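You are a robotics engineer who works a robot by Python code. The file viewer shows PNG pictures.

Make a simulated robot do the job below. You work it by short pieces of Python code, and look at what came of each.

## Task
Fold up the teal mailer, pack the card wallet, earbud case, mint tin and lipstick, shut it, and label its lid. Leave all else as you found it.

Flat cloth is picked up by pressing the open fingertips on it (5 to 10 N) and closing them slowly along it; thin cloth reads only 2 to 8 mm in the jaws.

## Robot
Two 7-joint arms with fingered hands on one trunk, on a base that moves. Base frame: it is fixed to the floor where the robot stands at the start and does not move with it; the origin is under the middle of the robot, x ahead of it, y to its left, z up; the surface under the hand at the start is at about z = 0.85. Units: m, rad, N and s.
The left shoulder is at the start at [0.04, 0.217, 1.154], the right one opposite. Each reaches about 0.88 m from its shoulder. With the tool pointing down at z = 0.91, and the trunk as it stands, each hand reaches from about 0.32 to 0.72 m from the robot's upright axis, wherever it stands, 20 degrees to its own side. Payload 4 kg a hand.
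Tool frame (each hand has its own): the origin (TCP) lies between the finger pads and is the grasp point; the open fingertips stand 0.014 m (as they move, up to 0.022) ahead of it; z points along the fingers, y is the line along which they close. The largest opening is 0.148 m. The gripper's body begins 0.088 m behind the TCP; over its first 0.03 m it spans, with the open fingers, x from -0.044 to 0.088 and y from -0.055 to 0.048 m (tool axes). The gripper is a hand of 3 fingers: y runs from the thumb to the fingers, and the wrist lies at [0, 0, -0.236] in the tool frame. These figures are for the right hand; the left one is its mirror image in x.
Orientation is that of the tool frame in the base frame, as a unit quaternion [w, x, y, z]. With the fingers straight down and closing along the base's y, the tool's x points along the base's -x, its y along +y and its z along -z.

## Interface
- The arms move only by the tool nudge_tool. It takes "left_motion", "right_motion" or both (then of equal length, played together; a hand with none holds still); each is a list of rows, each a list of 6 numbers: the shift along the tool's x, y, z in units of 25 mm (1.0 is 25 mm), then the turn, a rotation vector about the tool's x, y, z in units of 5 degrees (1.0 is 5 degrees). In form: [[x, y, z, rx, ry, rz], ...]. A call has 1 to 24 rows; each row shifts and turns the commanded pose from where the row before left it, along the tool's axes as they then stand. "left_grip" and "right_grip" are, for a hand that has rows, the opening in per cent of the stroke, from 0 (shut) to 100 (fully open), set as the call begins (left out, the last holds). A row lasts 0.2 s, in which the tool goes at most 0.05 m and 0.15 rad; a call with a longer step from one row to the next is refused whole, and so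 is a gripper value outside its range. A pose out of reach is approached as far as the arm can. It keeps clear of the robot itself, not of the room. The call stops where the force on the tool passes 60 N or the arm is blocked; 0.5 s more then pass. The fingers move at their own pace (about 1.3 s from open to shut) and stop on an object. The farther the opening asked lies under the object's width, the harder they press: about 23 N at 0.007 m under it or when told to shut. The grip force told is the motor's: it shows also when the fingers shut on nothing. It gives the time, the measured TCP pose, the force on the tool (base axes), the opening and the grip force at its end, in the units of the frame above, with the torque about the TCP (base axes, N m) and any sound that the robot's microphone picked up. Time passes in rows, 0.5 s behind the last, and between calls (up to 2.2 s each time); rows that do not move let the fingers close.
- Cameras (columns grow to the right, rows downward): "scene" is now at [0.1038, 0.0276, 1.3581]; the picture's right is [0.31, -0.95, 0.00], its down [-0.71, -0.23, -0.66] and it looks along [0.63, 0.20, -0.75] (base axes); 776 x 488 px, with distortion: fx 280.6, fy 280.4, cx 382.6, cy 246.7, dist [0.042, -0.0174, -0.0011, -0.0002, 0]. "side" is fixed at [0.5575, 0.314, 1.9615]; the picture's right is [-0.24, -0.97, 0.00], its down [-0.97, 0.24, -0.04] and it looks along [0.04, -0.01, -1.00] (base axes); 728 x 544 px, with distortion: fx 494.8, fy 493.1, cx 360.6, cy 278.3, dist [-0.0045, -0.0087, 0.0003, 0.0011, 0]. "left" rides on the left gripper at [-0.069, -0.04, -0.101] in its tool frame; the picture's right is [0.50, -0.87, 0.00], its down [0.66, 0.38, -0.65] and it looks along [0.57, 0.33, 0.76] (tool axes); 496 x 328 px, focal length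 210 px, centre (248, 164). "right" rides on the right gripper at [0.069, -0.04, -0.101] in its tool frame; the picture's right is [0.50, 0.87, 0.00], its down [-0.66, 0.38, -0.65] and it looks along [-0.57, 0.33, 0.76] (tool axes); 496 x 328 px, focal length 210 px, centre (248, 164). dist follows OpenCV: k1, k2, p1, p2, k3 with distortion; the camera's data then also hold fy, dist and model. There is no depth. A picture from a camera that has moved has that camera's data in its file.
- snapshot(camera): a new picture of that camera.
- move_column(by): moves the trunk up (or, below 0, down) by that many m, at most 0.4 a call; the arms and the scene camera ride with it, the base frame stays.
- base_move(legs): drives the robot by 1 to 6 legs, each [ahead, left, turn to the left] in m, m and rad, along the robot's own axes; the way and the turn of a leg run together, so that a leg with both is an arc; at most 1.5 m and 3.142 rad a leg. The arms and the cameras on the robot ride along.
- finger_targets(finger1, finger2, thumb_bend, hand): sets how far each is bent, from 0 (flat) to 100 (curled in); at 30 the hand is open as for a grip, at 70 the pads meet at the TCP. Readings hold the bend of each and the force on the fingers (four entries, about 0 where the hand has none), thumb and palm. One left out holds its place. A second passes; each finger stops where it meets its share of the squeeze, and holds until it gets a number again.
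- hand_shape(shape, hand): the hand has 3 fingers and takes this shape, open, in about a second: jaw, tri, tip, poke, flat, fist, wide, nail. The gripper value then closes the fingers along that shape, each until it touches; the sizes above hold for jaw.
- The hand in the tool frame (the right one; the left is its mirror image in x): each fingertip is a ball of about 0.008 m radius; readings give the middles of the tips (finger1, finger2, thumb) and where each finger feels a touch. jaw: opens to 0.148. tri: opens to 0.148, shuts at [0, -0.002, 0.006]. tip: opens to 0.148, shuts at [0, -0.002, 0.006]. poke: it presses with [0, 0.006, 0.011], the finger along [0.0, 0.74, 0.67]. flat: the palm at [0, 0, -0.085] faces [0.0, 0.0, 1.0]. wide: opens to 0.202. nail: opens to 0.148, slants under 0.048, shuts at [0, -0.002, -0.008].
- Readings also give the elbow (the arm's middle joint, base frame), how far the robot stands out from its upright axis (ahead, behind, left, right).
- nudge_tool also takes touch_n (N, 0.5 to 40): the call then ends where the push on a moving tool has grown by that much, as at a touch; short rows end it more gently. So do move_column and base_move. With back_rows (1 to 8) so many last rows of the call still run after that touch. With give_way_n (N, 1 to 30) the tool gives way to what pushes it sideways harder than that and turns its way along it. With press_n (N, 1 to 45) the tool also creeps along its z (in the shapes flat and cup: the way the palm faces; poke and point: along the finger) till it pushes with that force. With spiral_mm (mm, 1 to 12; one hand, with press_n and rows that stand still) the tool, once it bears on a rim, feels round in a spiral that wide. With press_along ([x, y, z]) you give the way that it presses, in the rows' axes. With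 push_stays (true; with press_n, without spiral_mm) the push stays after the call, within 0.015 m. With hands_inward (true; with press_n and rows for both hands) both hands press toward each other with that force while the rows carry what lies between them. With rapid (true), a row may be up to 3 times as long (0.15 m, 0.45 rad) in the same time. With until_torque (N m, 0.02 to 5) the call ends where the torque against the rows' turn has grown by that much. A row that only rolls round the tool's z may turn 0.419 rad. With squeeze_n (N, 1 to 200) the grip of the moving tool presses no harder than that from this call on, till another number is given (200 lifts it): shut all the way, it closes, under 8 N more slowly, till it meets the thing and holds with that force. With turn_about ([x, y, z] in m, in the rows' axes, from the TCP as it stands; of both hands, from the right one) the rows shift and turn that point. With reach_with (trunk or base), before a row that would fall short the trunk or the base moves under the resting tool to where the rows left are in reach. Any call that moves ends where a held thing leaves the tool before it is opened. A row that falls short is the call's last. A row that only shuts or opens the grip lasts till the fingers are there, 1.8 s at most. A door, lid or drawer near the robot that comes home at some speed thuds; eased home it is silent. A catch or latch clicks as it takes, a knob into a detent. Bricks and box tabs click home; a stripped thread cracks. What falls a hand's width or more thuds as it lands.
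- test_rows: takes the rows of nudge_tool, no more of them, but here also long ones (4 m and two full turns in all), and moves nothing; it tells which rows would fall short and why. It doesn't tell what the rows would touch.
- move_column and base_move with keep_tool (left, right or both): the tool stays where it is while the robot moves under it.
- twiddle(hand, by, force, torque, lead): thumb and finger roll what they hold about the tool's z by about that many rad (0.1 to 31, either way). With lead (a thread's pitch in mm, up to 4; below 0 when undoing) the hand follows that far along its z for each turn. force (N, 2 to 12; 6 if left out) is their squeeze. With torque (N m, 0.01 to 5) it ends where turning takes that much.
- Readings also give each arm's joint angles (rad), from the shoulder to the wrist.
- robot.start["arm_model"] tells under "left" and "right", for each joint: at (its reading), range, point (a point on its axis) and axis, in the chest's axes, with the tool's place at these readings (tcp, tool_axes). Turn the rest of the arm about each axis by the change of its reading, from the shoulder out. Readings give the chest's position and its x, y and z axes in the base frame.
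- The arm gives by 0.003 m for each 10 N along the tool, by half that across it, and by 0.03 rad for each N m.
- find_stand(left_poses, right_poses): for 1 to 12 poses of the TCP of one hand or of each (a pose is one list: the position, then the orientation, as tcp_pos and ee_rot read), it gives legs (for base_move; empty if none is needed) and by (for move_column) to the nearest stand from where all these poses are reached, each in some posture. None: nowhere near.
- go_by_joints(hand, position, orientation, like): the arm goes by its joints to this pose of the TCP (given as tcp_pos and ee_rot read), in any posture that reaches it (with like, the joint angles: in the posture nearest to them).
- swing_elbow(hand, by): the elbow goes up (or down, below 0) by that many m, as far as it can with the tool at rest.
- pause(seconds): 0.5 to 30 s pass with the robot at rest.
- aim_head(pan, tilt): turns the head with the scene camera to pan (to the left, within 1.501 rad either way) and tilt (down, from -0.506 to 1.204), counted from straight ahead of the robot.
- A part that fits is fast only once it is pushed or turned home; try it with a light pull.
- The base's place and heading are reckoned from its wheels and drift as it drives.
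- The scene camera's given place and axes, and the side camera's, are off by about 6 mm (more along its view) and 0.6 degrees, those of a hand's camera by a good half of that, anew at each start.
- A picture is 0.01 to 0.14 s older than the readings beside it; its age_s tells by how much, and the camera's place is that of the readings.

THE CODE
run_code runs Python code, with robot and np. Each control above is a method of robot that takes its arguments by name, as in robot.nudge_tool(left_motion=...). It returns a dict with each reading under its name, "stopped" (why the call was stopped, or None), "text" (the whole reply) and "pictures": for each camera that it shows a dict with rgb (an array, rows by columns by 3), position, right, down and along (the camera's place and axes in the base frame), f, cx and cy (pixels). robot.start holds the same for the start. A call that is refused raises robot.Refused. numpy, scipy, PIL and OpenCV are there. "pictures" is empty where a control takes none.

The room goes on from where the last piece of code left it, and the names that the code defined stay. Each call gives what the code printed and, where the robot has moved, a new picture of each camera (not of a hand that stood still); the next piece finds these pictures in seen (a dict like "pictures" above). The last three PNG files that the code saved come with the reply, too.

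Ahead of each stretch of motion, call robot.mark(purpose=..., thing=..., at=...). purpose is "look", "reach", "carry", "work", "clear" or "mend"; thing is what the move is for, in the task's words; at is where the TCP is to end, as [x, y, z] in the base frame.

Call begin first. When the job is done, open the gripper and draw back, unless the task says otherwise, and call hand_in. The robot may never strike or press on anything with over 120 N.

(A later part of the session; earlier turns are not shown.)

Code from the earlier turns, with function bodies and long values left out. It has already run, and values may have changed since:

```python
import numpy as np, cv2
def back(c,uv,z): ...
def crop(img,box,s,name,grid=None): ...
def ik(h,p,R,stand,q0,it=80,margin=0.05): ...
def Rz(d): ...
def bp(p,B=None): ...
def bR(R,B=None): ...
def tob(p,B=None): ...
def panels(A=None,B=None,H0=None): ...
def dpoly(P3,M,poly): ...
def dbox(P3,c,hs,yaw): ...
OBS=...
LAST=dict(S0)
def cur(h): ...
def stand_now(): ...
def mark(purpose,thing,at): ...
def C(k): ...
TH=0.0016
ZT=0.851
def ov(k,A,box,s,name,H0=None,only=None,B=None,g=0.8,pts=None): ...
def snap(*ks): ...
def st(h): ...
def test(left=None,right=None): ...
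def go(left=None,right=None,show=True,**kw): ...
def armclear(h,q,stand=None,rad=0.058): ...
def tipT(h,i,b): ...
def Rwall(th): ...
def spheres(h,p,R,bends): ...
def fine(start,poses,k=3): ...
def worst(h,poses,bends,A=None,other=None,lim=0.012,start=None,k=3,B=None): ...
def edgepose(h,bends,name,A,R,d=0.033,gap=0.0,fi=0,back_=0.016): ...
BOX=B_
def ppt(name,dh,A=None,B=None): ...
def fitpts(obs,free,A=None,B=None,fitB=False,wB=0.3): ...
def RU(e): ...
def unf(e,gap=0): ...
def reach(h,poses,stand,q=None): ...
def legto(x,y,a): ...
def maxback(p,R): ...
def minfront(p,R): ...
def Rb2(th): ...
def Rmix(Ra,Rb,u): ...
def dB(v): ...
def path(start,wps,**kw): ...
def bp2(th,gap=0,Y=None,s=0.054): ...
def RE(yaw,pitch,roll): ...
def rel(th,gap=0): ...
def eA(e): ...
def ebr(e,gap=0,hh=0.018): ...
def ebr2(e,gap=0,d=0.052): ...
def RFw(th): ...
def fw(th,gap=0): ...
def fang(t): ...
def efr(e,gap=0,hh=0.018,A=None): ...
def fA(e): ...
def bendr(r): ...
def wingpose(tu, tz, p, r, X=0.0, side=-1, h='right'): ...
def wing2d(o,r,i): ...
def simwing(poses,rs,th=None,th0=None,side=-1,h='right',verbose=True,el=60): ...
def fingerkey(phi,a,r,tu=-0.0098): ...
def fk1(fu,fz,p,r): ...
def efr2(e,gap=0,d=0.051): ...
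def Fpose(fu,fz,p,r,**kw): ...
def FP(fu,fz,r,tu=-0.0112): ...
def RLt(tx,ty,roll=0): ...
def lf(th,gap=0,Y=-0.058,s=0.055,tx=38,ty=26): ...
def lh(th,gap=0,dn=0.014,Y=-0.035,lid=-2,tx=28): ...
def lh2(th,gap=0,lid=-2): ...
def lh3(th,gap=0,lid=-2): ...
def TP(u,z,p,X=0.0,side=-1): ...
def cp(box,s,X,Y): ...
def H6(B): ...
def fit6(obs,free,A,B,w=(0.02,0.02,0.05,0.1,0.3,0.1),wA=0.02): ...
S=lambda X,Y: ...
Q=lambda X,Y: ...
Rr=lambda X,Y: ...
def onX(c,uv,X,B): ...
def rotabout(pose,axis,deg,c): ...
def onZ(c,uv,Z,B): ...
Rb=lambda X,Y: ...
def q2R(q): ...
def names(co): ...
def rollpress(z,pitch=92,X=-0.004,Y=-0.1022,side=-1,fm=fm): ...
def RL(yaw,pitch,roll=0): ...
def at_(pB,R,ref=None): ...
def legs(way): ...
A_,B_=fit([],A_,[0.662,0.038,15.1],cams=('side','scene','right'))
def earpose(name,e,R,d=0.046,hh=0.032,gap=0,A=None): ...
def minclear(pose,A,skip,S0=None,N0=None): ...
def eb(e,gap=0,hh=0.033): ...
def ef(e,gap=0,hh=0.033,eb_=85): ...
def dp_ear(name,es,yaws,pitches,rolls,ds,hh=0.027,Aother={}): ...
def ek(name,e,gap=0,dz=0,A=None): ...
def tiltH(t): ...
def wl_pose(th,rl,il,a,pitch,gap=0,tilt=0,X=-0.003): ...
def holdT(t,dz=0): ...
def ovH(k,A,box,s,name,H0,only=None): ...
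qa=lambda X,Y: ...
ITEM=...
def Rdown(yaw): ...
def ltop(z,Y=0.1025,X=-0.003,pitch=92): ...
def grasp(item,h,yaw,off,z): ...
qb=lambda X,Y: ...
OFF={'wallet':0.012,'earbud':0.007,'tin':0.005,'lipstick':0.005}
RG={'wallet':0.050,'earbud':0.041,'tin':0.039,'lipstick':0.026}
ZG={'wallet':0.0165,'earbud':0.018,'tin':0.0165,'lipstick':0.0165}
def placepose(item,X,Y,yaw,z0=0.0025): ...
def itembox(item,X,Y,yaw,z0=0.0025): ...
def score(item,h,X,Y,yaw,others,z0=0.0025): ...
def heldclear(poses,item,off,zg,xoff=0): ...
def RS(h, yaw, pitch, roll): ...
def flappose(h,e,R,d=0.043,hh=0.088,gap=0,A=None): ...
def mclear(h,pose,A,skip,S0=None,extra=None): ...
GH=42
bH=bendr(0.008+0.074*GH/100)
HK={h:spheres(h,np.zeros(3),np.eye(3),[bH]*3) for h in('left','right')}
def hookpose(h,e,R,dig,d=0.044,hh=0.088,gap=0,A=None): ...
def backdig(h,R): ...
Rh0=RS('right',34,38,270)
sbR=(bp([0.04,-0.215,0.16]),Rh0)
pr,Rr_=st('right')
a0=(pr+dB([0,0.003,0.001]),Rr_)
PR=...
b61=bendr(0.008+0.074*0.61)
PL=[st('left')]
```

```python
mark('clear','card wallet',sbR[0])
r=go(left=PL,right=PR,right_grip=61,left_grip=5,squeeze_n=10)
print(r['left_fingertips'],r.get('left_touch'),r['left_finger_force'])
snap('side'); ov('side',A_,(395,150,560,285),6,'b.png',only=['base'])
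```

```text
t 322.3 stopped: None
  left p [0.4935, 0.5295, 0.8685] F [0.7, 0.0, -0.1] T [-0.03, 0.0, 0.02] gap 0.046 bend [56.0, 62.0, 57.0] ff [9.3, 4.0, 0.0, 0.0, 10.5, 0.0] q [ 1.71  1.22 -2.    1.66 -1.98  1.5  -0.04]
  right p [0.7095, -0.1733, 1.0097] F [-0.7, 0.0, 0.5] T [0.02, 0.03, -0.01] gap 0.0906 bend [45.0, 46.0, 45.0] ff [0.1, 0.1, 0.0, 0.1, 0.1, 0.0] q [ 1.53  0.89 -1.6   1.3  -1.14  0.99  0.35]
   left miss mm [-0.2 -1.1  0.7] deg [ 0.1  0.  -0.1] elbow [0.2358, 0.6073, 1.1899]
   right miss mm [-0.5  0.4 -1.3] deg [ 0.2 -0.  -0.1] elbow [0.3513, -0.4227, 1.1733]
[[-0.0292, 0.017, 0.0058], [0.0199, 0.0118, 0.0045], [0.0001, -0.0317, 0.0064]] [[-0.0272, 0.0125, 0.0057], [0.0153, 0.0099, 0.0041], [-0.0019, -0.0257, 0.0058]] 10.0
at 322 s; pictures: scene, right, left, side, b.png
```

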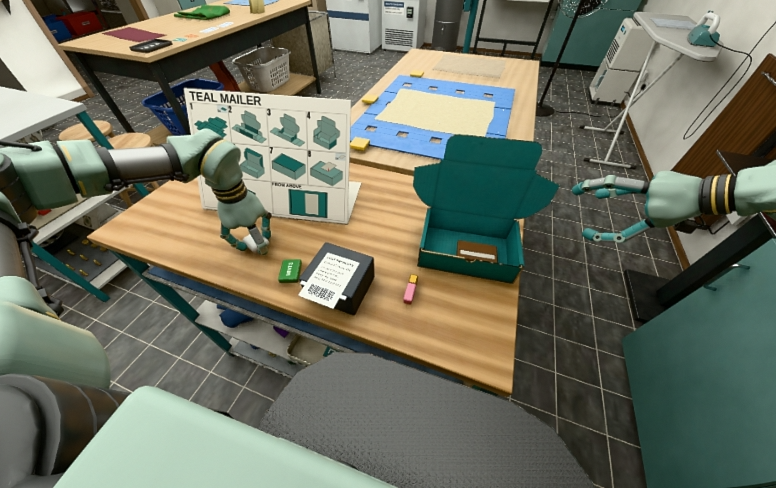

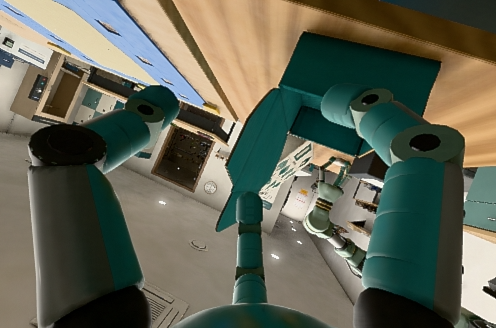

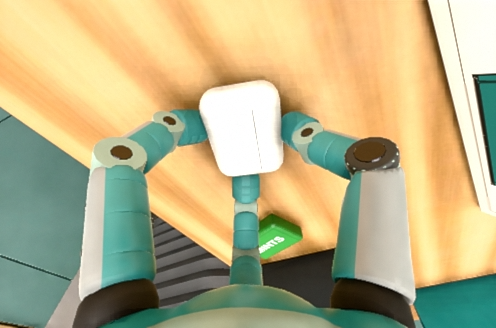

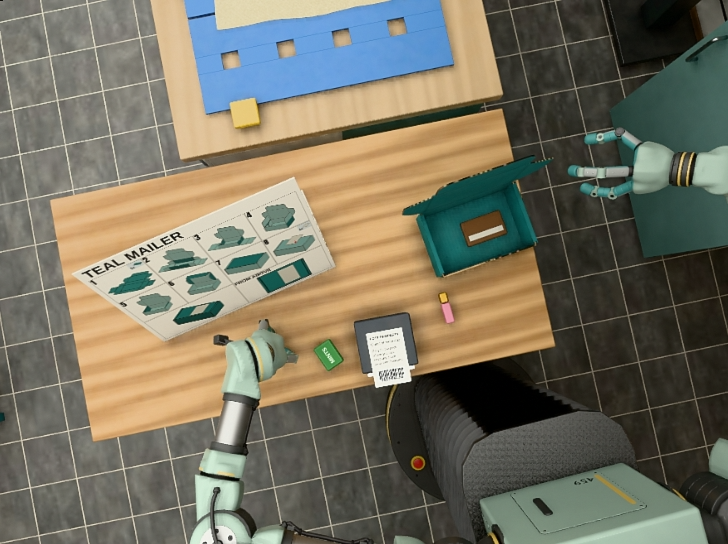

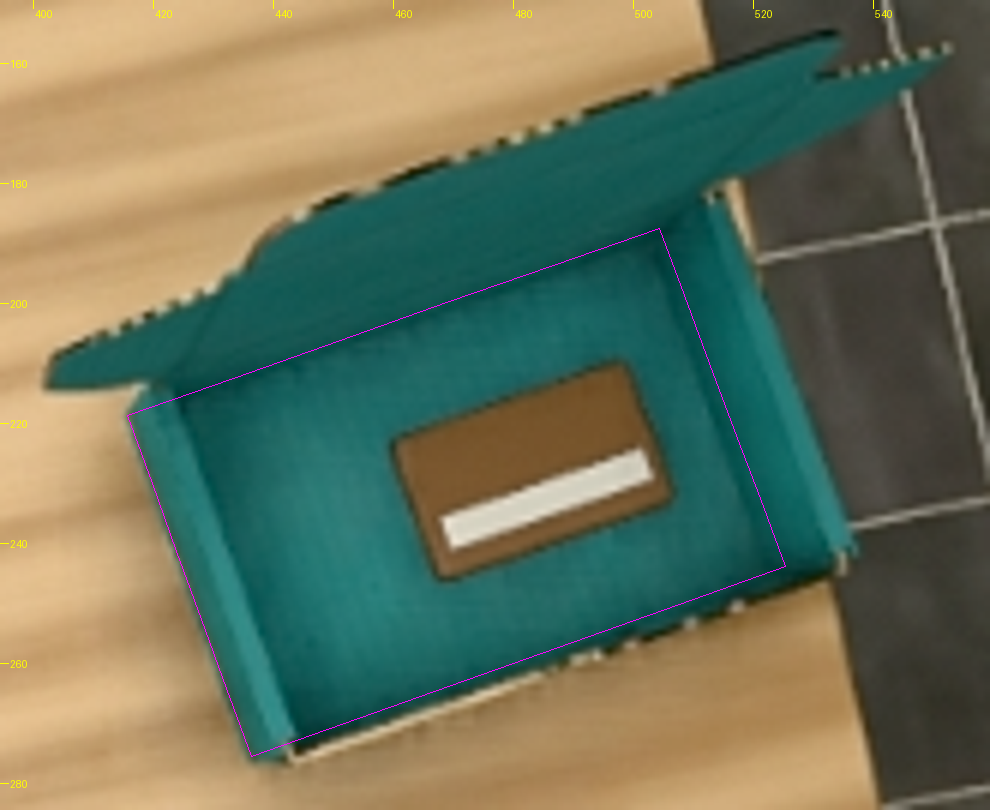

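```python
import inspect
print(OFF,ZG,RG,ITEM)
print(st('left'))
```

```text
{'wallet': 0.0137, 'earbud': 0.006, 'tin': 0.005, 'lipstick': 0.005} {'wallet': 0.0137, 'earbud': 0.018, 'tin': 0.0165, 'lipstick': 0.0165} {'wallet': 0.046, 'earbud': 0.0355, 'tin': 0.035, 'lipstick': 0.022} {'wallet': (0.492, -0.0272, -9.0, 0.094, 0.0575, 0.012), 'lipstick': (0.4925, 0.1355, 2.0, 0.068, 0.019, 0.018), 'tin': (0.454, 0.412, 21.0, 0.057, 0.042, 0.015), 'earbud': (0.51, 0.531, 89.0, 0.057, 0.043, 0.022)}
(array([0.4933, 0.53  , 0.8686]), array([[-0.0175, -0.9998, -0.0034],
       [-0.9998,  0.0175, -0.0027],
       [ 0.0028,  0.0033, -1.    ]]))
at 322 s; pictures: scene, side
```

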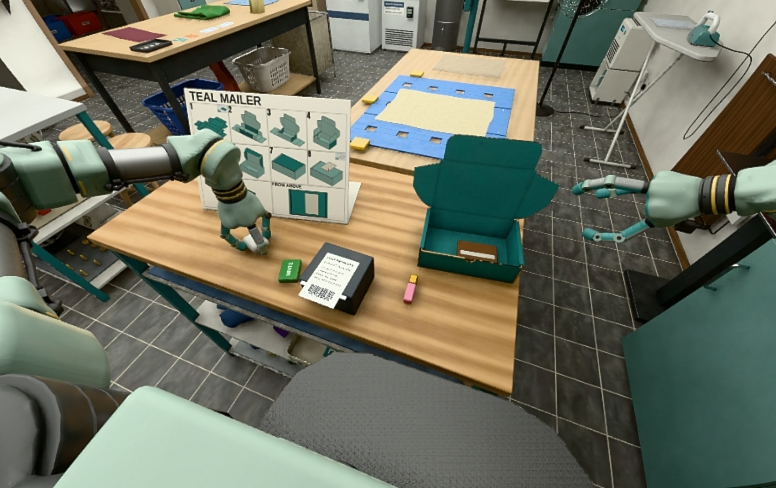

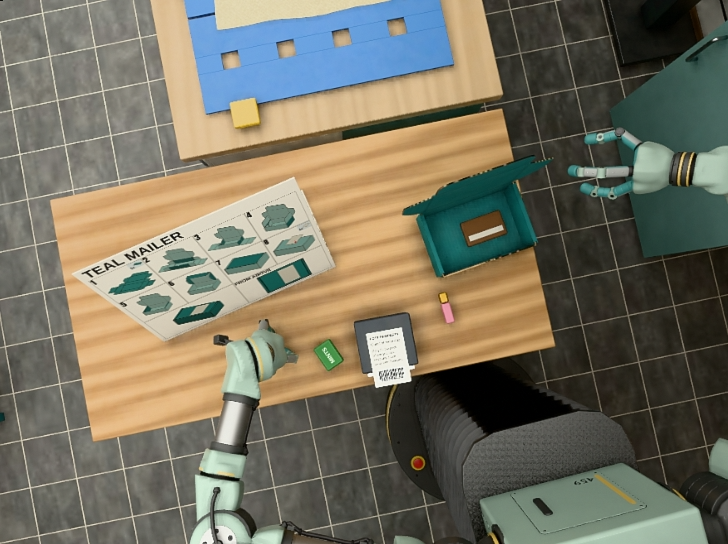

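```python
snap('left')
print(LAST['text'])
```

```text
t: 322.3
left_tcp_pos: [0.4935, 0.5295, 0.8685]
left_ee_rot: [-0.002, -0.701, 0.714, 0.001]
left_contact_force: [0.7, 0.0, -0.1]
left_wrist_torque: [-0.03, 0.0, 0.02]
left_finger_gap: 0.046
left_finger_force: 10.0
left_shape: jaw
left_bend: [56.0, 62.0, 57.0]
left_finger forces: [9.3, 4.0, 0.0, 0.0, 10.5, 0.0]
left_fingertips: [[-0.0292, 0.017, 0.0058], [0.0199, 0.0118, 0.0045], [0.0001, -0.0317, 0.0064]]
left_touch: [[-0.0272, 0.0125, 0.0057], [0.0153, 0.0099, 0.0041], [-0.0019, -0.0257, 0.0058]]
left_joint angles: [1.707, 1.218, -2.005, 1.658, -1.983, 1.496, -0.042]
left_elbow: [0.2358, 0.6073, 1.1899]
right_tcp_pos: [0.7095, -0.1733, 1.0097]
right_ee_rot: [0.377, -0.461, 0.771, 0.226]
right_contact_force: [-0.7, 0.0, 0.5]
right_wrist_torque: [0.02, 0.03, -0.01]
right_finger_gap: 0.0906
right_finger_force: 0.0
right_shape: jaw
right_bend: [45.0, 46.0, 45.0]
right_finger forces: [0.1, 0.1, 0.0, 0.1, 0.1, 0.0]
right_fingertips: [[0.0459, 0.0266, 0.0059], [-0.046, 0.0269, 0.005], [0.0002, -0.0541, 0.0065]]
right_joint angles: [1.534, 0.894, -1.599, 1.295, -1.141, 0.993, 0.353]
right_elbow: [0.3513, -0.4227, 1.1733]
left joints allow a turn about the tool's z of: [2.967, -3.142]
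right joints allow a turn about the tool's z of: [3.142, -3.316]
trunk travel left (down, up): [-0.354, 0.151]
robot x, y, heading: [0.0507, 0.0536, 0.011]
stands out: [0.715, 0.276, 0.62, 0.546]
chest position: [0.058, 0.0544, 1.1828]
chest axes: [[0.9999, 0.0162, -0.0044], [-0.0162, 0.9999, -0.0005], [0.0044, 0.0006, 1.0]]
head pan, tilt: [0.314, 0.841]
at 322 s; pictures: none, as the robot has not moved
```

```python
c=C('left'); crop(c['rgb'],(100,40,400,280),3.5,'a.png',20)
crop(C('scene')['rgb'],(190,170,330,290),6,'b.png',20)
```

```text
at 322 s; pictures: a.png, b.png
```

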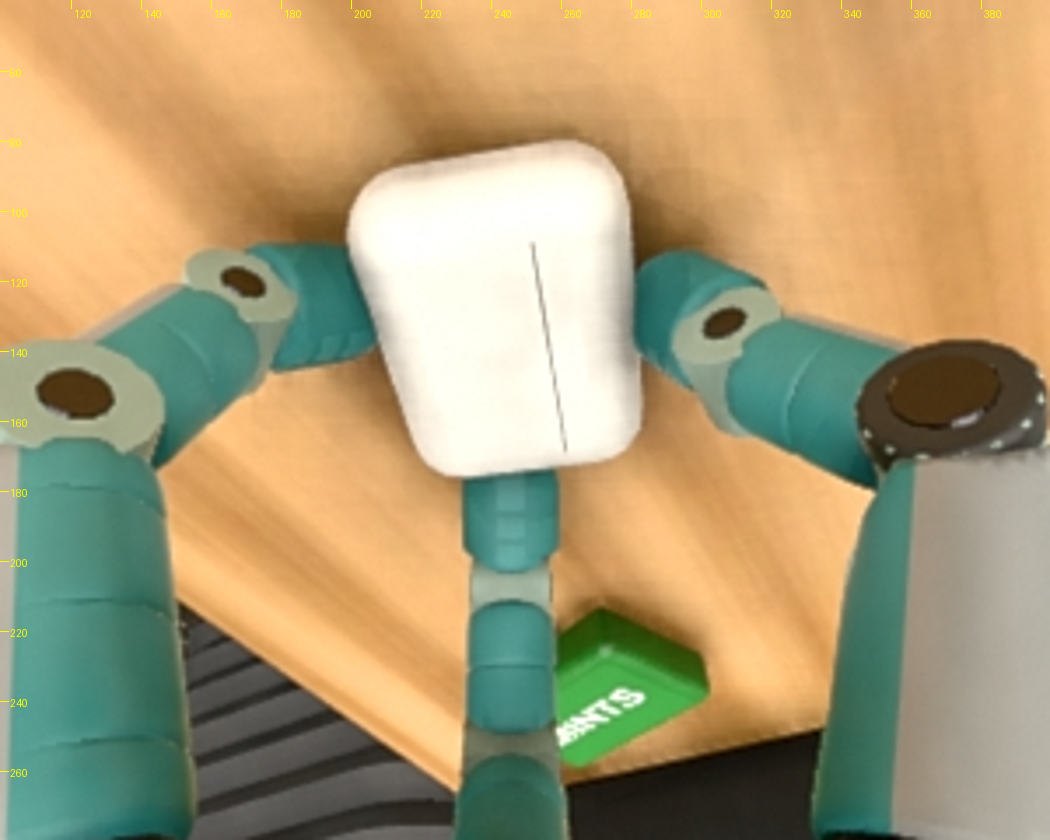

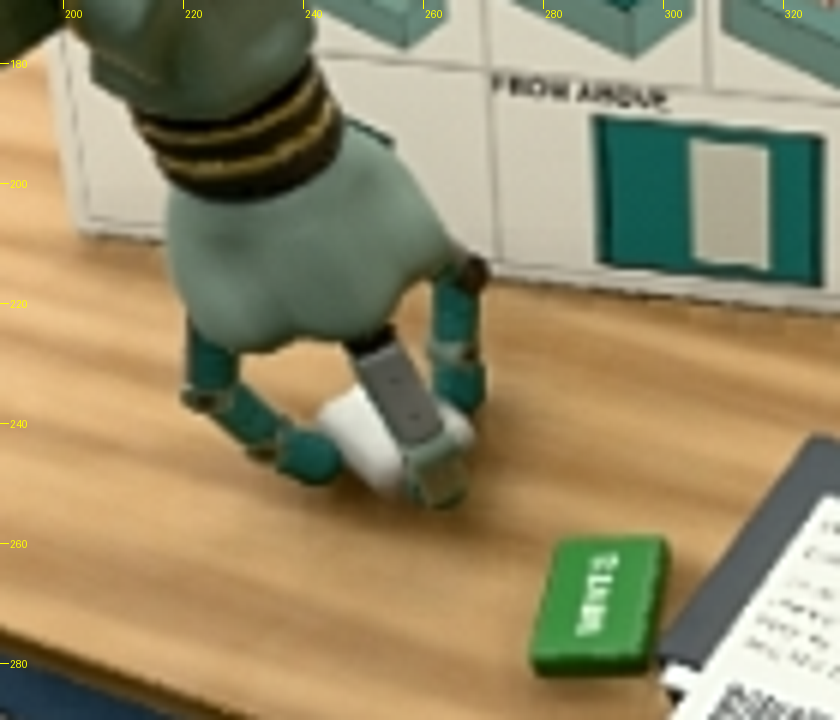

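```python
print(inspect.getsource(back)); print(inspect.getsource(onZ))
c=C('left'); p,R=cur('left'); bx=(100,40,400,280)
def TT(X,Y,z): 
    w=back(c,cp(bx,3.5,X,Y),z); return R.T@(w-p)
for nm,pp in dict(topL=(400,168),topR=(560,140),r1=(630,220),r2=(642,410),botR=(580,463),botL=(460,477),l1=(350,240),l2=(410,430)).items():
    print(nm,np.round(TT(*pp,ZT+0.015),4))
```

```text
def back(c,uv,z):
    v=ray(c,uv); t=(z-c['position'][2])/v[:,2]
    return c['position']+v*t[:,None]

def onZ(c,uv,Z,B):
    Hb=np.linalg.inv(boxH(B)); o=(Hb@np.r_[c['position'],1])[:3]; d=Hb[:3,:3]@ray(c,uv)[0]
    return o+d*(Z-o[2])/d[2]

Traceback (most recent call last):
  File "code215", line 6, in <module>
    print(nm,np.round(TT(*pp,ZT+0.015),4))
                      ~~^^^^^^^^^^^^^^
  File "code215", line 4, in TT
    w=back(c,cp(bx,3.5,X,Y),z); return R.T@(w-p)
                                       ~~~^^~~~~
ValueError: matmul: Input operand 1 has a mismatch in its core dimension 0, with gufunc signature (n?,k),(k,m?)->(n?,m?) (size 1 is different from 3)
at 322 s; pictures: none, as the robot has not moved
```

```python
def TT(X,Y,z): 
    w=back(c,cp(bx,3.5,X,Y),z)[0]; return R.T@(w-p)
for nm,pp in dict(topL=(400,168),topR=(560,140),r1=(630,220),r2=(642,410),botR=(580,463),botL=(460,477),l1=(350,240),l2=(410,430)).items():
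    print(nm,np.round(TT(*pp,ZT+0.016),4))
```

```text
topL [-0.044  -0.0057  0.0014]
topR [-0.0363 -0.0268  0.0013]
r1 [-0.021  -0.0303  0.0013]
r2 [ 0.0127 -0.0174  0.0014]
botR [ 0.0187 -0.002   0.0015]
botL [0.0106 0.0198 0.0016]
l1 [-0.0389  0.0072  0.0015]
l2 [-0.004   0.0212  0.0016]
at 322 s; pictures: none, as the robot has not moved
```

```python
offT=np.array([-0.013,-0.004,0])
def held2(poses,cen,ang,L,W,H,zg):
    Pn=panels(); o=(9,None)
    G_=np.array([np.r_[(Rz(ang)@np.array([sx*L/2,sy*W/2,0]))[:2]+cen[:2],zg-sz*H] for sx in np.linspace(-1,1,7) for sy in np.linspace(-1,1,5) for sz in(0,1)])
    for i,(p,R) in enumerate(poses):
        X=p+G_@R.T
        for n in('front','back','lid','iL','iR','rL','rR','oL','oR','dL','dR'):
            d=dpoly(X,*Pn[n]).min()
            if d<o[0]: o=(round(d,4),n,i)
        for n in('printer','label'):
            d=dbox(X,*OBS[n]).min()
            if d<o[0]: o=(round(d,4),n,i)
    return o
for yaw in (70,80,90,100,111):
  for X in(-0.004,-0.010):
    Rp=Rdown(BOX[2]+yaw); pp=bp([X,-0.036,0.0145+0.0175])-Rp@offT
    up=(pp+[0,0,0.09],Rp)
    print(yaw,X,np.round(tob(pp),3),worst('left',[(pp,Rp)],[52,56,53],start=up,lim=0.016),held2([(pp,Rp)],offT,21.5,0.06,0.043,0.022,0.0175), reach('left',[up,(pp,Rp)],stand_now())[0])
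```

```text
70 -0.004 [[-0.012 -0.047  0.032]] {'cam-lid': (-1, 0), 'cam-tuck': (0, 0), 'f1-rR': (8, 0), 'f1-iR': (8, 0), 'f1-front': (11, 0), 'f1-eFR': (13, 0), 'f1-oR': (14, 0), 't2-base': (16, 0), 't0-base': (16, 0)} (np.float64(0.0273), 'iR', 0) [(0, np.float64(0.77)), (0, np.float64(0.73))]
70 -0.01 [[-0.018 -0.047  0.032]] {'cam-lid': (5, 0), 'f1-front': (5, 0), 'cam-tuck': (6, 0), 'f1-rR': (8, 0), 'f1-iR': (8, 0), 'f1-eFR': (13, 0), 'f1-oR': (14, 0), 't2-base': (16, 0), 't0-base': (16, 0)} (np.float64(0.0238), 'front', 0) [(0, np.float64(0.82)), (0, np.float64(0.79))]
80 -0.004 [[-0.01  -0.048  0.032]] {'f1-rR': (0, 0), 'f1-iR': (0, 0), 'f1-eFR': (5, 0), 'f1-oR': (6, 0), 'cam-lid': (8, 0), 'cam-tuck': (9, 0), 'f2-lid': (13, 0), 't2-base': (16, 0), 't0-base': (16, 0)} (np.float64(0.0272), 'iR', 0) [(0, np.float64(0.74)), (0, np.float64(0.71))]
80 -0.01 [[-0.016 -0.048  0.032]] {'f1-rR': (0, 0), 'f1-iR': (0, 0), 'f1-eFR': (5, 0), 'f1-oR': (6, 0), 'cam-lid': (14, 0), 'f1-front': (14, 0), 'cam-tuck': (15, 0), 't2-base': (16, 0), 't0-base': (16, 0)} (np.float64(0.0258), 'front', 0) [(0, np.float64(0.8)), (0, np.float64(0.76))]
90 -0.004 [[-0.008 -0.049  0.032]] {'f1-rR': (-6, 0), 'f1-iR': (-6, 0), 'f1-eFR': (-1, 0), 'f1-oR': (0, 0), 'f2-lid': (10, 0), 't1-iR': (13, 0), 'f2-back': (13, 0), 't1-rR': (15, 0), 't2-base': (16, 0), 't0-base': (16, 0)} (np.float64(0.0282), 'iR', 0) [(0, np.float64(0.71)), (0, np.float64(0.68))]
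90 -0.01 [[-0.014 -0.049  0.032]] {'f1-rR': (-6, 0), 'f1-iR': (-6, 0), 'f1-eFR': (-1, 0), 'f1-oR': (0, 0), 't1-iR': (13, 0), 't1-rR': (15, 0), 't2-base': (16, 0), 't0-base': (16, 0), 'f2-lid': (16, 0)} (np.float64(0.0282), 'iR', 0) [(0, np.float64(0.77)), (0, np.float64(0.74))]
100 -0.004 [[-0.006 -0.049  0.032]] {'f1-iR': (-10, 0), 'f1-rR': (-7, 0), 'f1-eFR': (-5, 0), 'f1-oR': (-4, 0), 'f2-lid': (8, 0), 't1-iR': (10, 0), 't1-rR': (12, 0), 'f2-back': (12, 0), 't1-eFR': (14, 0), 't2-base': (16, 0), 't0-base': (16, 0)} (np.float64(0.0303), 'iR', 0) [(0, np.float64(0.69)), (0, np.float64(0.65))]
100 -0.01 [[-0.012 -0.049  0.032]] {'f1-iR': (-10, 0), 'f1-rR': (-7, 0), 'f1-eFR': (-6, 0), 'f1-oR': (-4, 0), 't1-iR': (10, 0), 't1-rR': (12, 0), 'f2-lid': (14, 0), 't1-eFR': (14, 0), 'f0-front': (15, 0), 't2-base': (16, 0), 't0-base': (16, 0)} (np.float64(0.0303), 'iR', 0) [(0, np.float64(0.75)), (0, np.float64(0.71))]
111 -0.004 [[-0.003 -0.05   0.032]] {'f1-iR': (-10, 0), 'f1-rR': (-7, 0), 'f1-oR': (-6, 0), 'f1-eFR': (-6, 0), 't1-iR': (8, 0), 'f1-eBR': (8, 0), 'f2-lid': (9, 0), 't1-rR': (11, 0), 't1-eFR': (12, 0), 'f2-back': (13, 0), 't1-oR': (15, 0), 't2-base': (16, 0), 't0-base': (16, 0), 'f0-front': (16, 0)} (np.float64(0.0338), 'iR', 0) [(0, np.float64(0.66)), (0, np.float64(0.62))]
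111 -0.01 [[-0.009 -0.05   0.032]] {'f1-iR': (-10, 0), 'f1-rR': (-7, 0), 'f1-oR': (-6, 0), 'f1-eFR': (-6, 0), 't1-iR': (8, 0), 'f0-front': (10, 0), 't1-rR': (11, 0), 't1-eFR': (12, 0), 'f1-eBR': (14, 0), 'f2-lid': (15, 0), 't1-oR': (15, 0), 't2-base': (16, 0), 't0-base': (16, 0)} (np.float64(0.0338), 'iR', 0) [(0, np.float64(0.72)), (0, np.float64(0.68))]
at 322 s; pictures: none, as the robot has not moved
```

```python
Rp=Rdown(BOX[2]+82); pp=bp([-0.007,-0.026,0.0145+0.0175])-Rp@offT
print(tob(pp))
p0,R0_=st('left')
wps=[(p0+[0,-0.004,0.05],R0_),(np.array([0.505,0.45,0.975]),R0_),(np.array([0.575,0.20,0.995]),Rp),(pp+[-0.012,0.02,0.10],Rp),(pp+[0,0,0.06],Rp),(pp+[0,0,0.008],Rp)]
Pth=path(st('left'),wps,step=0.042); print(len(Pth))
print(worst('left',Pth,[56,62,57],lim=0.03)); print(held2(fine(st('left'),Pth,3),offT,21.5,0.06,0.043,0.022,0.0175))
print(worst('left',[(pp+[0,0,0.09],Rp)],[51,51,51],start=(pp,Rp),lim=0.02))
print(test(left=Pth))
o,q=reach('left',Pth,stand_now()); print(o)
for i in range(0,len(Pth),3):
    o,q=reach('left',Pth[:i+1],stand_now()); print(i,armclear('left',q))
```

```text
[[-0.0128 -0.0383  0.032 ]]
20
{'t2-earbud': (-13, 0), 'f2-earbud': (-5, 0), 't1-earbud': (-2, 0), 'f1-earbud': (1, 0), 't0-earbud': (3, 0), 'f0-earbud': (7, 0), 't0-table': (10, 0), 't2-table': (10, 0), 't1-table': (10, 0), 'cam-lid': (13, 17), 'cam-tuck': (14, 17), 'f0-table': (16, 0), 'f1-rR': (16, 19), 'f1-iR': (16, 19), 'f2-table': (17, 0), 'f1-table': (17, 0), 'f2-lid': (19, 19), 'f1-eFR': (20, 19), 'f1-oR': (22, 19), 'f1-front': (24, 19), 't2-base': (24, 19), 't0-base': (24, 19), 't1-base': (24, 19), 'f2-back': (25, 19)}
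(np.float64(0.0301), 'front', 59)
{'f1-rR': (9, 0), 'f1-iR': (9, 0), 'cam-lid': (13, 0), 'f2-lid': (13, 0), 'f1-eFR': (14, 0), 'cam-tuck': (14, 0), 'f1-oR': (16, 0), 't1-iR': (18, 0), 'f1-front': (20, 0)}
True
[(0, np.float64(1.64)), (0, np.float64(1.66)), (0, np.float64(1.71)), (0, np.float64(1.76)), (0, np.float64(1.79)), (0, np.float64(1.81)), (0, np.float64(1.81)), (0, np.float64(1.79)), (0, np.float64(1.76)), (0, np.float64(1.71)), (0, np.float64(1.65)), (0, np.float64(1.57)), (0, np.float64(1.48)), (0, np.float64(1.37)), (0, np.float64(1.23)), (0, np.float64(1.08)), (0, np.float64(0.93)), (0, np.float64(0.83)), (0, np.float64(0.81)), (0, np.float64(0.8))]
0 (array([0.235, 0.604, 1.198]), {'table': 215, 'printer': 215, 'label': 228, 'card': 179})
3 (array([0.251, 0.594, 1.231]), {'table': 295, 'printer': 250, 'label': 258, 'card': 221})
6 (array([0.315, 0.55 , 1.248]), {'table': 314, 'printer': 241, 'label': 244, 'card': 226})
9 (array([0.384, 0.474, 1.255]), {'table': 321, 'printer': 251, 'label': 253, 'card': 229})
12 (array([0.433, 0.373, 1.254]), {'table': 321, 'printer': 257, 'label': 251, 'card': 265})
15 (array([0.451, 0.253, 1.241]), {'table': 311, 'printer': 247, 'label': 240, 'card': 306})
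18 (array([0.448, 0.197, 1.184]), {'table': 236, 'printer': 202, 'label': 202, 'card': 304})
at 322 s; pictures: scene, side
```

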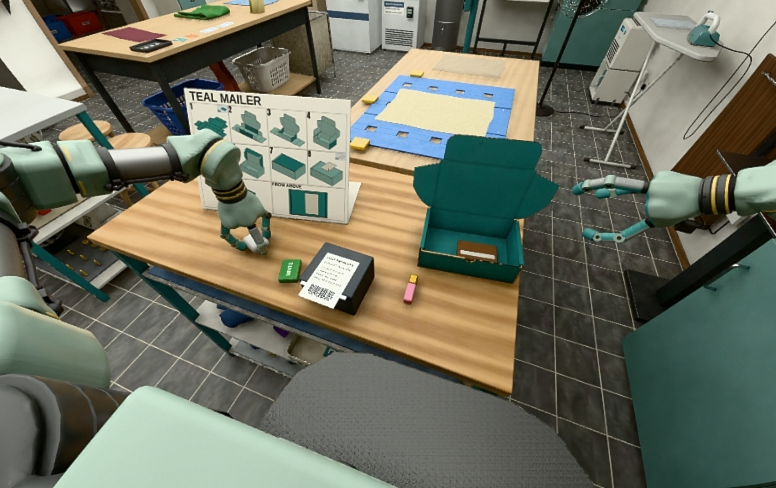

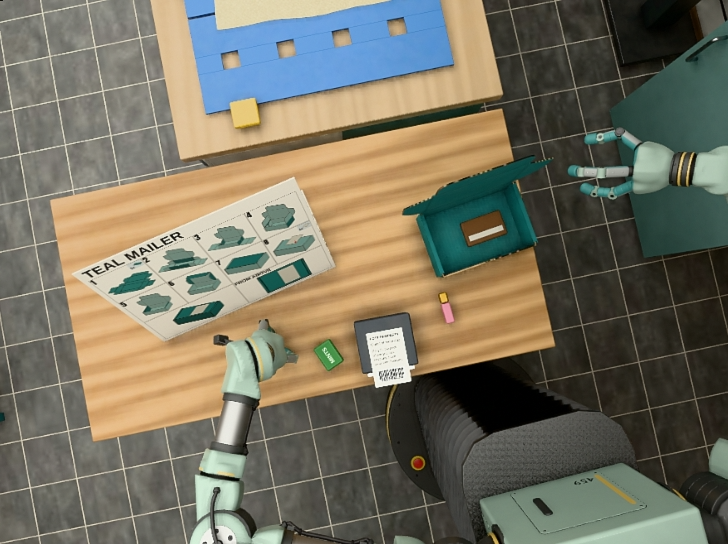

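```python
mark('carry','earbud case',pp)
Pth=[(p0+[0,0,0.006],R0_)]+Pth
r=go(left=Pth)
print(r['left_touch'],r['left_fingertips'])
if r['stopped'] is None:
    r=go(left=[(pp+[0,0,0.008-0.003*i],Rp) for i in range(1,5)],touch_n=2.5); print(tob(cur('left')[0]))
```

```text
t 327.9 stopped: None
  left p [0.6411, -0.0037, 0.8921] F [-0.4, 0.7, -0.8] T [0.01, 0.01, -0.05] gap 0.0459 bend [56.0, 62.0, 57.0] ff [10.0, 2.7, 0.0, 0.0, 11.5, 0.0] q [ 1.57 -0.13 -1.81  0.84 -1.92  1.66  0.4 ]
  ( right [0.7099, -0.175, 1.0093] F [0.3, -0.1, 0.0] )
   left miss mm [ 1.7 -0.4  1.1] deg [-0.2  0.   0.2] elbow [0.4441, 0.2031, 1.1745]
[[-0.0271, 0.0124, 0.0053], [0.0138, 0.01, 0.0039], [-0.0017, -0.026, 0.0062]] [[-0.0294, 0.0163, 0.0049], [0.0199, 0.0118, 0.0045], [0.0001, -0.0317, 0.0064]]
t 329.4 stopped: stopped in row 4 (left hand): the force on the tool changed by as much as was asked; the commanded pose now lies on the row's line, as far along as the tool got
  left p [0.6408, -0.0033, 0.8833] F [-0.8, -0.9, 0.4] T [0.04, -0.05, 0.04] gap 0.046 bend [57.0, 62.0, 57.0] ff [10.8, 2.3, 0.0, 0.1, 11.7, 0.1] q [ 1.56 -0.13 -1.81  0.84 -1.92  1.65  0.41]
  ( right [0.7103, -0.175, 1.0089] F [-0.3, -0.3, 0.2] )
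   left miss mm [1.4 0.  4.3] deg [-0.  -0.   0.2] elbow [0.4478, 0.202, 1.1708]
[[-0.0113 -0.0384  0.0323]]
at 329 s; pictures: scene, left, side
```

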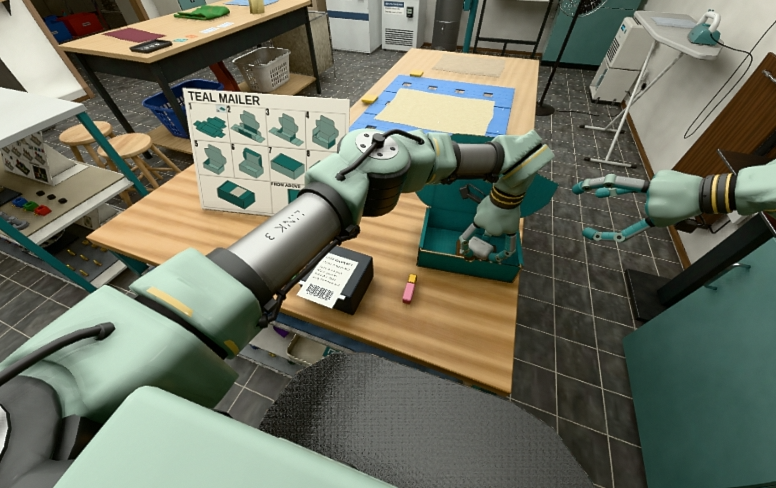

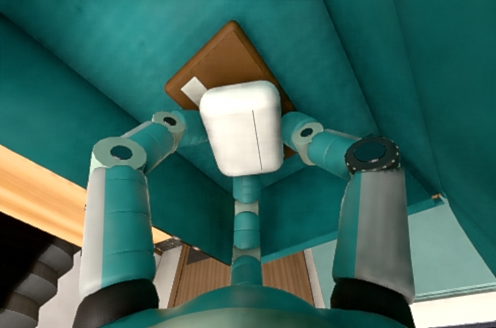

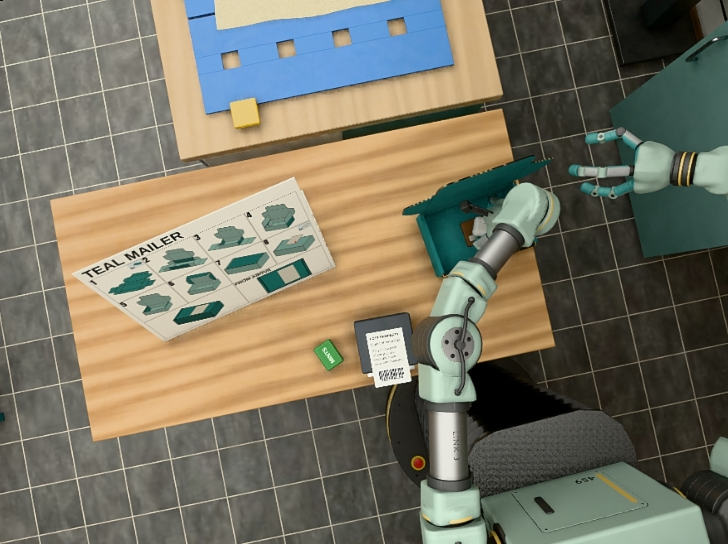

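```python
print(OBS.keys())
OBS.pop('earbud',None)
x,y,a,L,W,H=ITEM['tin']
for off in(0.018,0.021):
  for lat in (0,0.007):
    Rg=Rdown(21); pg=np.array([0.452,0.412,ZT+0.0158])+Rg[:,1]*off+Rg[:,0]*lat
    b=bendr(off+0.021+0.008+0.007)
    print(off,lat,b,worst('left',[(pg,Rg)],[b]*3,start=(pg+[0,0,0.1],Rg),lim=0.012))
    rf=2*(0.021-off+0.008); rt=off+0.029
    for yaw in(80,90,100):
      Rp=Rdown(BOX[2]+yaw); pp=bp([-0.002,0.052,0.0025+0.0158])+Rp[:,1]*off+Rp[:,0]*lat
      print('   ',yaw,np.round(tob(pp),3),worst('left',[(pp,Rp)],[bendr(rf+0.008)]*2+[bendr(rt+0.005)],start=(pp+[0,0,0.09],Rp),lim=0.012))
```

```text
dict_keys(['table', 'table2', 'printer', 'label', 'lipstick', 'tin', 'earbud'])
0.018 0 45.13513513513514 {'t0-table': (2, 0), 't2-table': (2, 0), 't1-table': (2, 0), 't2-tin': (5, 0), 'f2-tin': (6, 0), 'f0-table': (8, 0), 'f1-table': (8, 0), 'f2-table': (9, 0)}
    80 [[-0.02   0.055  0.018]] {'f0-eFL': (-10, 0), 'f0-oL': (-10, 0), 'f0-iL': (-9, 0), 'f0-rL': (-8, 0), 't0-base': (2, 0), 't2-base': (2, 0), 't1-base': (2, 0), 't0-table': (4, 0), 't2-table': (4, 0), 't1-table': (4, 0), 't0-iL': (7, 0), 't0-rL': (8, 0), 'f0-base': (9, 0), 'f1-base': (9, 0), 'f1-front': (9, 0), 'f2-base': (10, 0), 'f0-table': (11, 0), 'f1-table': (11, 0), 't0-eFL': (12, 0), 'f2-table': (12, 0)}
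    90 [[-0.02   0.052  0.018]] {'f0-iL': (-10, 0), 'f0-rL': (-8, 0), 'f0-eFL': (-6, 0), 'f0-oL': (-3, 0), 't0-base': (2, 0), 't2-base': (2, 0), 't1-base': (2, 0), 't0-table': (4, 0), 't2-table': (4, 0), 't1-table': (4, 0), 'f0-base': (9, 0), 'f1-base': (9, 0), 'f2-base': (10, 0), 'f0-table': (11, 0), 'f1-table': (11, 0), 'f2-table': (12, 0)}
    100 [[-0.02   0.049  0.018]] {'f0-iL': (-2, 0), 'f0-rL': (-1, 0), 't0-base': (2, 0), 't2-base': (2, 0), 't1-base': (2, 0), 'f0-eFL': (3, 0), 't0-table': (4, 0), 't2-table': (4, 0), 't1-table': (4, 0), 'f0-oL': (5, 0), 'f0-base': (9, 0), 'f1-base': (9, 0), 'f0-front': (9, 0), 'f2-base': (10, 0), 'f0-table': (11, 0), 'f1-table': (11, 0), 'f2-table': (12, 0)}
0.018 0.007 45.13513513513514 {'t0-table': (2, 0), 't2-table': (2, 0), 't1-table': (2, 0), 't2-tin': (5, 0), 'f2-tin': (6, 0), 'f0-table': (8, 0), 'f1-table': (8, 0), 'f2-table': (9, 0), 'f2-printer': (12, 0)}
    80 [[-0.021  0.048  0.018]] {'f0-iL': (-10, 0), 'f0-rL': (-8, 0), 'f0-eFL': (-6, 0), 'f0-oL': (-4, 0), 't0-base': (2, 0), 't2-base': (2, 0), 't1-base': (2, 0), 't0-table': (4, 0), 't2-table': (4, 0), 't1-table': (4, 0), 'f1-front': (8, 0), 'f0-base': (9, 0), 'f1-base': (9, 0), 'f2-base': (10, 0), 'f0-table': (11, 0), 'f1-table': (11, 0), 'f2-table': (12, 0)}
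    90 [[-0.02   0.045  0.018]] {'f0-rL': (-3, 0), 'f0-iL': (-3, 0), 'f0-eFL': (1, 0), 't0-base': (2, 0), 't2-base': (2, 0), 't1-base': (2, 0), 'f0-oL': (4, 0), 't0-table': (4, 0), 't2-table': (4, 0), 't1-table': (4, 0), 'f0-base': (9, 0), 'f1-base': (9, 0), 'f2-base': (10, 0), 'f0-table': (11, 0), 'f1-table': (11, 0), 'f2-table': (12, 0)}
    100 [[-0.019  0.042  0.018]] {'t0-base': (2, 0), 't2-base': (2, 0), 't1-base': (2, 0), 't0-table': (4, 0), 't2-table': (4, 0), 't1-table': (4, 0), 'f0-iL': (5, 0), 'f0-rL': (6, 0), 'f0-base': (9, 0), 'f1-base': (9, 0), 'f2-base': (10, 0), 'f0-eFL': (10, 0), 'f0-front': (11, 0), 'f0-table': (11, 0), 'f1-table': (11, 0), 'f2-table': (12, 0)}
0.021 0 43.51351351351351 {'t0-table': (2, 0), 't2-table': (2, 0), 't1-table': (2, 0), 't2-tin': (5, 0), 'f2-tin': (6, 0), 'f0-table': (9, 0), 'f2-table': (9, 0), 'f1-table': (9, 0)}
    80 [[-0.023  0.056  0.018]] {'f0-iL': (-10, 0), 'f0-eFL': (-10, 0), 'f0-rL': (-8, 0), 'f0-oL': (-8, 0), 't0-base': (2, 0), 't2-base': (2, 0), 't1-base': (2, 0), 't2-table': (4, 0), 't0-table': (5, 0), 't1-table': (5, 0), 'f0-base': (9, 0), 'f1-base': (9, 0), 'f1-front': (9, 0), 'f2-base': (10, 0), 'f0-table': (11, 0), 'f1-table': (11, 0), 'f2-table': (12, 0)}
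    90 [[-0.023  0.052  0.018]] {'f0-iL': (-7, 0), 'f0-rL': (-6, 0), 'f0-eFL': (-3, 0), 'f0-oL': (0, 0), 't0-base': (2, 0), 't2-base': (2, 0), 't1-base': (2, 0), 't2-table': (4, 0), 't0-table': (5, 0), 't1-table': (5, 0), 'f0-base': (9, 0), 'f1-base': (9, 0), 'f2-base': (10, 0), 'f0-table': (11, 0), 'f1-table': (11, 0), 'f2-table': (12, 0)}
    100 [[-0.023  0.048  0.018]] {'f0-rL': (2, 0), 'f0-iL': (2, 0), 't0-base': (2, 0), 't2-base': (2, 0), 't1-base': (2, 0), 't2-table': (4, 0), 't0-table': (5, 0), 't1-table': (5, 0), 'f0-eFL': (6, 0), 'f0-base': (9, 0), 'f1-base': (9, 0), 'f0-front': (9, 0), 'f0-oL': (9, 0), 'f2-base': (10, 0), 'f0-table': (11, 0), 'f1-table': (11, 0), 'f2-table': (12, 0)}
0.021 0.007 43.51351351351351 {'t0-table': (2, 0), 't2-table': (2, 0), 't1-table': (2, 0), 't2-tin': (5, 0), 'f2-tin': (6, 0), 'f0-table': (9, 0), 'f2-table': (9, 0), 'f1-table': (9, 0)}
    80 [[-0.024  0.049  0.018]] {'f0-iL': (-8, 0), 'f0-rL': (-6, 0), 'f0-eFL': (-3, 0), 'f0-oL': (-1, 0), 't0-base': (2, 0), 't2-base': (2, 0), 't1-base': (2, 0), 't2-table': (4, 0), 't0-table': (5, 0), 't1-table': (5, 0), 'f1-front': (7, 0), 'f0-base': (9, 0), 'f1-base': (9, 0), 'f2-base': (10, 0), 'f0-table': (11, 0), 'f1-table': (11, 0), 'f2-table': (12, 0)}
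    90 [[-0.023  0.045  0.018]] {'f0-rL': (0, 0), 'f0-iL': (0, 0), 't0-base': (2, 0), 't2-base': (2, 0), 't1-base': (2, 0), 'f0-eFL': (4, 0), 't2-table': (4, 0), 't0-table': (5, 0), 't1-table': (5, 0), 'f0-oL': (7, 0), 'f0-base': (9, 0), 'f1-base': (9, 0), 'f2-base': (10, 0), 'f0-table': (11, 0), 'f1-table': (11, 0), 'f2-table': (12, 0)}
    100 [[-0.021  0.041  0.018]] {'t0-base': (2, 0), 't2-base': (2, 0), 't1-base': (2, 0), 't2-table': (4, 0), 't0-table': (5, 0), 't1-table': (5, 0), 'f0-base': (9, 0), 'f1-base': (9, 0), 'f0-rL': (9, 0), 'f0-iL': (9, 0), 'f2-base': (10, 0), 'f0-front': (10, 0), 'f0-table': (11, 0), 'f1-table': (11, 0), 'f2-table': (12, 0)}
at 329 s; pictures: none, as the robot has not moved
```

```python
p0,R0_=st('left'); Rg=Rdown(21); pg=np.array([0.452,0.412,ZT+0.0158])+Rg[:,1]*0.02+Rg[:,0]*0.006
hov=(pg+[0,0.004,0.055],Rg)
wps=[(p0+[0,0,0.05],R0_),(p0+[-0.012,0.015,0.095],R0_),(np.array([0.56,0.17,1.0]),Rdown(72)),(np.array([0.47,0.36,0.99]),Rdown(32)),(pg+[0.003,-0.002,0.09],Rg),hov]
Pth=[(p0,R0_)]+path(st('left'),wps,step=0.045,rstep=0.14); print(len(Pth))
print(worst('left',Pth,[51]*3,lim=0.025)); ok=test(left=Pth)
if ok:
    mark('clear','earbud case',p0+[0,0,0.09])
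    r=go(left=Pth[:5],left_grip=47)
    mark('reach','mint tin',pg)
    rest=path(st('left'),wps[1:],step=0.045,rstep=0.14) if False else Pth[5:]
    r=go(left=rest,left_grip=47)
```

```text
18
{'f1-rR': (5, 0), 'f1-iR': (5, 0), 'f1-eFR': (9, 0), 'f1-oR': (11, 0), 'cam-lid': (12, 0), 'f2-lid': (13, 0), 'f1-front': (15, 0), 'cam-tuck': (15, 2), 't0-base': (17, 0), 't2-base': (17, 0), 't1-base': (17, 0), 'f2-back': (17, 0), 't1-iR': (19, 0), 't1-table': (19, 0), 't2-table': (19, 0), 't0-table': (19, 0), 't1-rR': (19, 2), 'f0-base': (23, 0), 'f1-base': (23, 0), 't1-front': (23, 0), 't1-eFR': (24, 0), 'f2-base': (25, 0)}
t 331.9 stopped: None
  left p [0.6177, 0.0278, 0.985] F [-0.4, -0.4, 0.1] T [0.02, -0.03, -0.01] gap 0.069 bend [51.0, 52.0, 51.0] ff [0.0, 0.1, 0.0, 0.1, 0.0, 0.1] q [ 1.76  0.02 -1.78  1.12 -1.86  1.77  0.42]
  ( right [0.7101, -0.1751, 1.0092] F [-0.5, -1.0, -0.6] )
   left miss mm [-0.7 -1.5 -0.7] deg [-0.3  0.2 -0. ] elbow [0.4514, 0.2568, 1.2438]
t 335.7 stopped: None
  left p [0.4399, 0.4311, 0.9228] F [0.0, -0.7, -0.1] T [0.0, -0.01, 0.0] gap 0.069 bend [51.0, 52.0, 51.0] ff [0.0, 0.1, 0.0, 0.0, 0.0, 0.0] q [ 1.92  1.22 -2.09  2.09 -2.04  1.62 -0.87]
  ( right [0.7098, -0.1737, 1.0093] F [1.5, -1.2, -0.3] )
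   left miss mm [ 0.7 -1.4  1. ] deg [ 0.2  0.  -0. ] elbow [0.2275, 0.6062, 1.2205]
at 336 s; pictures: scene, left, side
```

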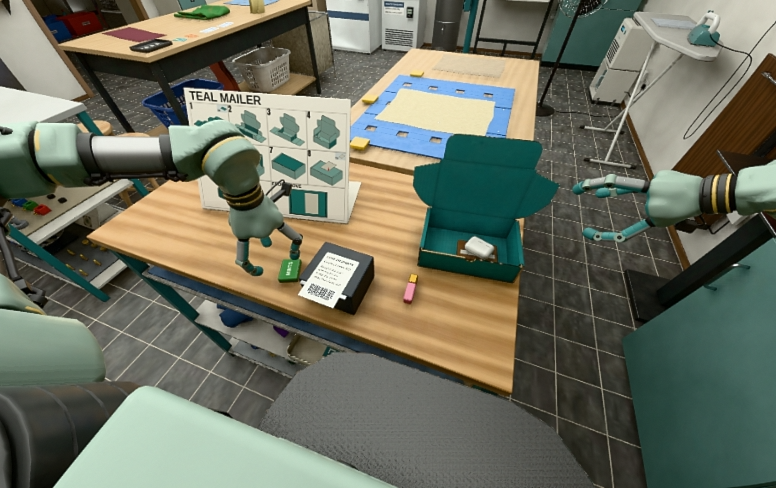

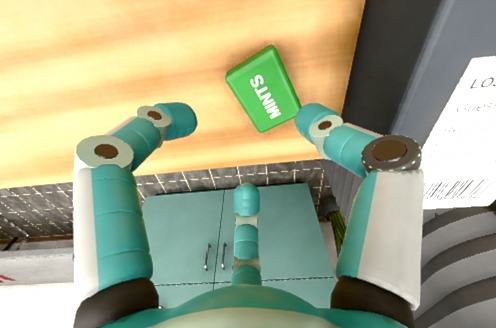

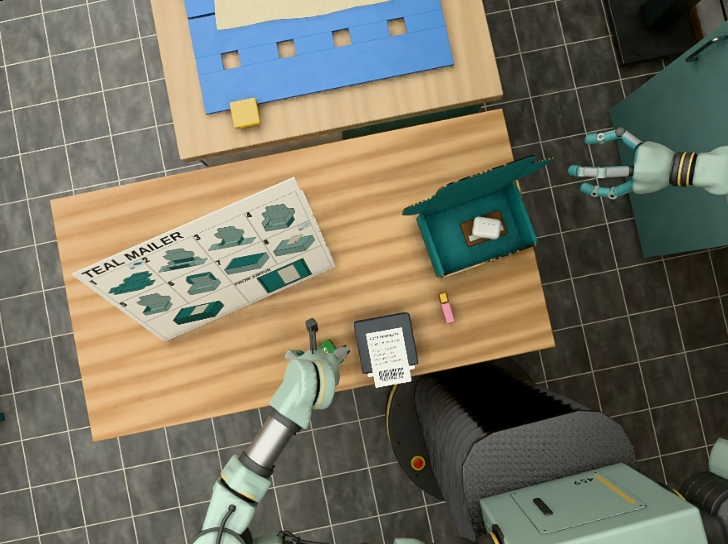

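```python
bx=(200,25,380,155); crop(C('left')['rgb'],bx,6,'a.png',20)
```

```text
at 336 s; pictures: a.png
```

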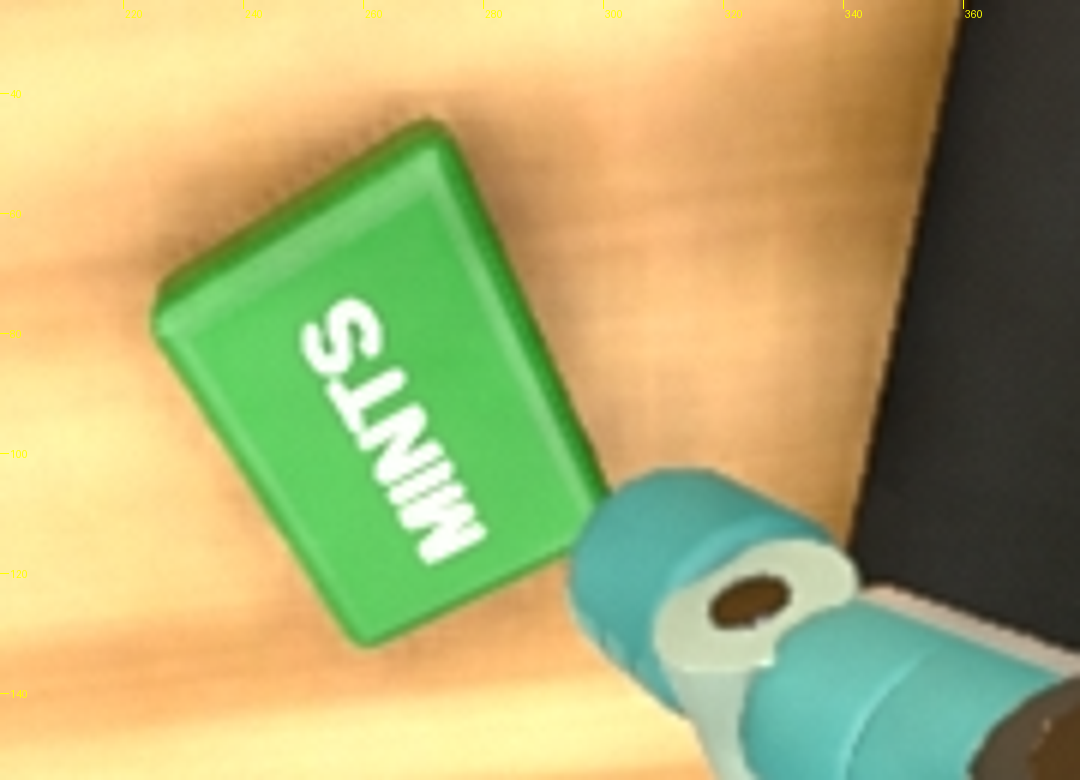

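```python
c=C('left')
def W_(X,Y,z): return back(c,cp(bx,6,X,Y),ZT+z)[0]
Rt=Rz(21)
for nm,(X,Y,z) in dict(farTop1=(185,280,0.002),farTop2=(400,128,0.002),r1=(460,160,0.002),r2=(603,480,0.002),b1=(565,548,0.0135),b2=(390,640,0.0135),l1=(340,628,0.0135),l2=(160,340,0.0135)).items():
    w=W_(X,Y,z); print(nm,np.round(w,4),np.round(Rt.T@(w-[0.452,0.412,ZT]),4))
print('printer',W_(960,10,0),W_(850,540,0))
```

```text
farTop1 [0.4693 0.4412 0.853 ] [0.0267 0.0211 0.002 ]
farTop2 [0.4825 0.4121 0.853 ] [ 0.0285 -0.0108  0.002 ]
r1 [0.4779 0.4052 0.853 ] [ 0.0217 -0.0156  0.002 ]
r2 [0.4333 0.3878 0.853 ] [-0.0261 -0.0159  0.002 ]
b1 [0.4298 0.3951 0.8645] [-0.0268 -0.0078  0.0135]
b2 [0.4187 0.4206 0.8645] [-0.028   0.02    0.0135]
l1 [0.4218 0.4276 0.8645] [-0.0226  0.0254  0.0135]
l2 [0.4662 0.4443 0.8645] [0.0248 0.0251 0.0135]
printer [0.4841 0.3472 0.851 ] [0.417  0.3509 0.851 ]
at 336 s; pictures: none, as the robot has not moved
```

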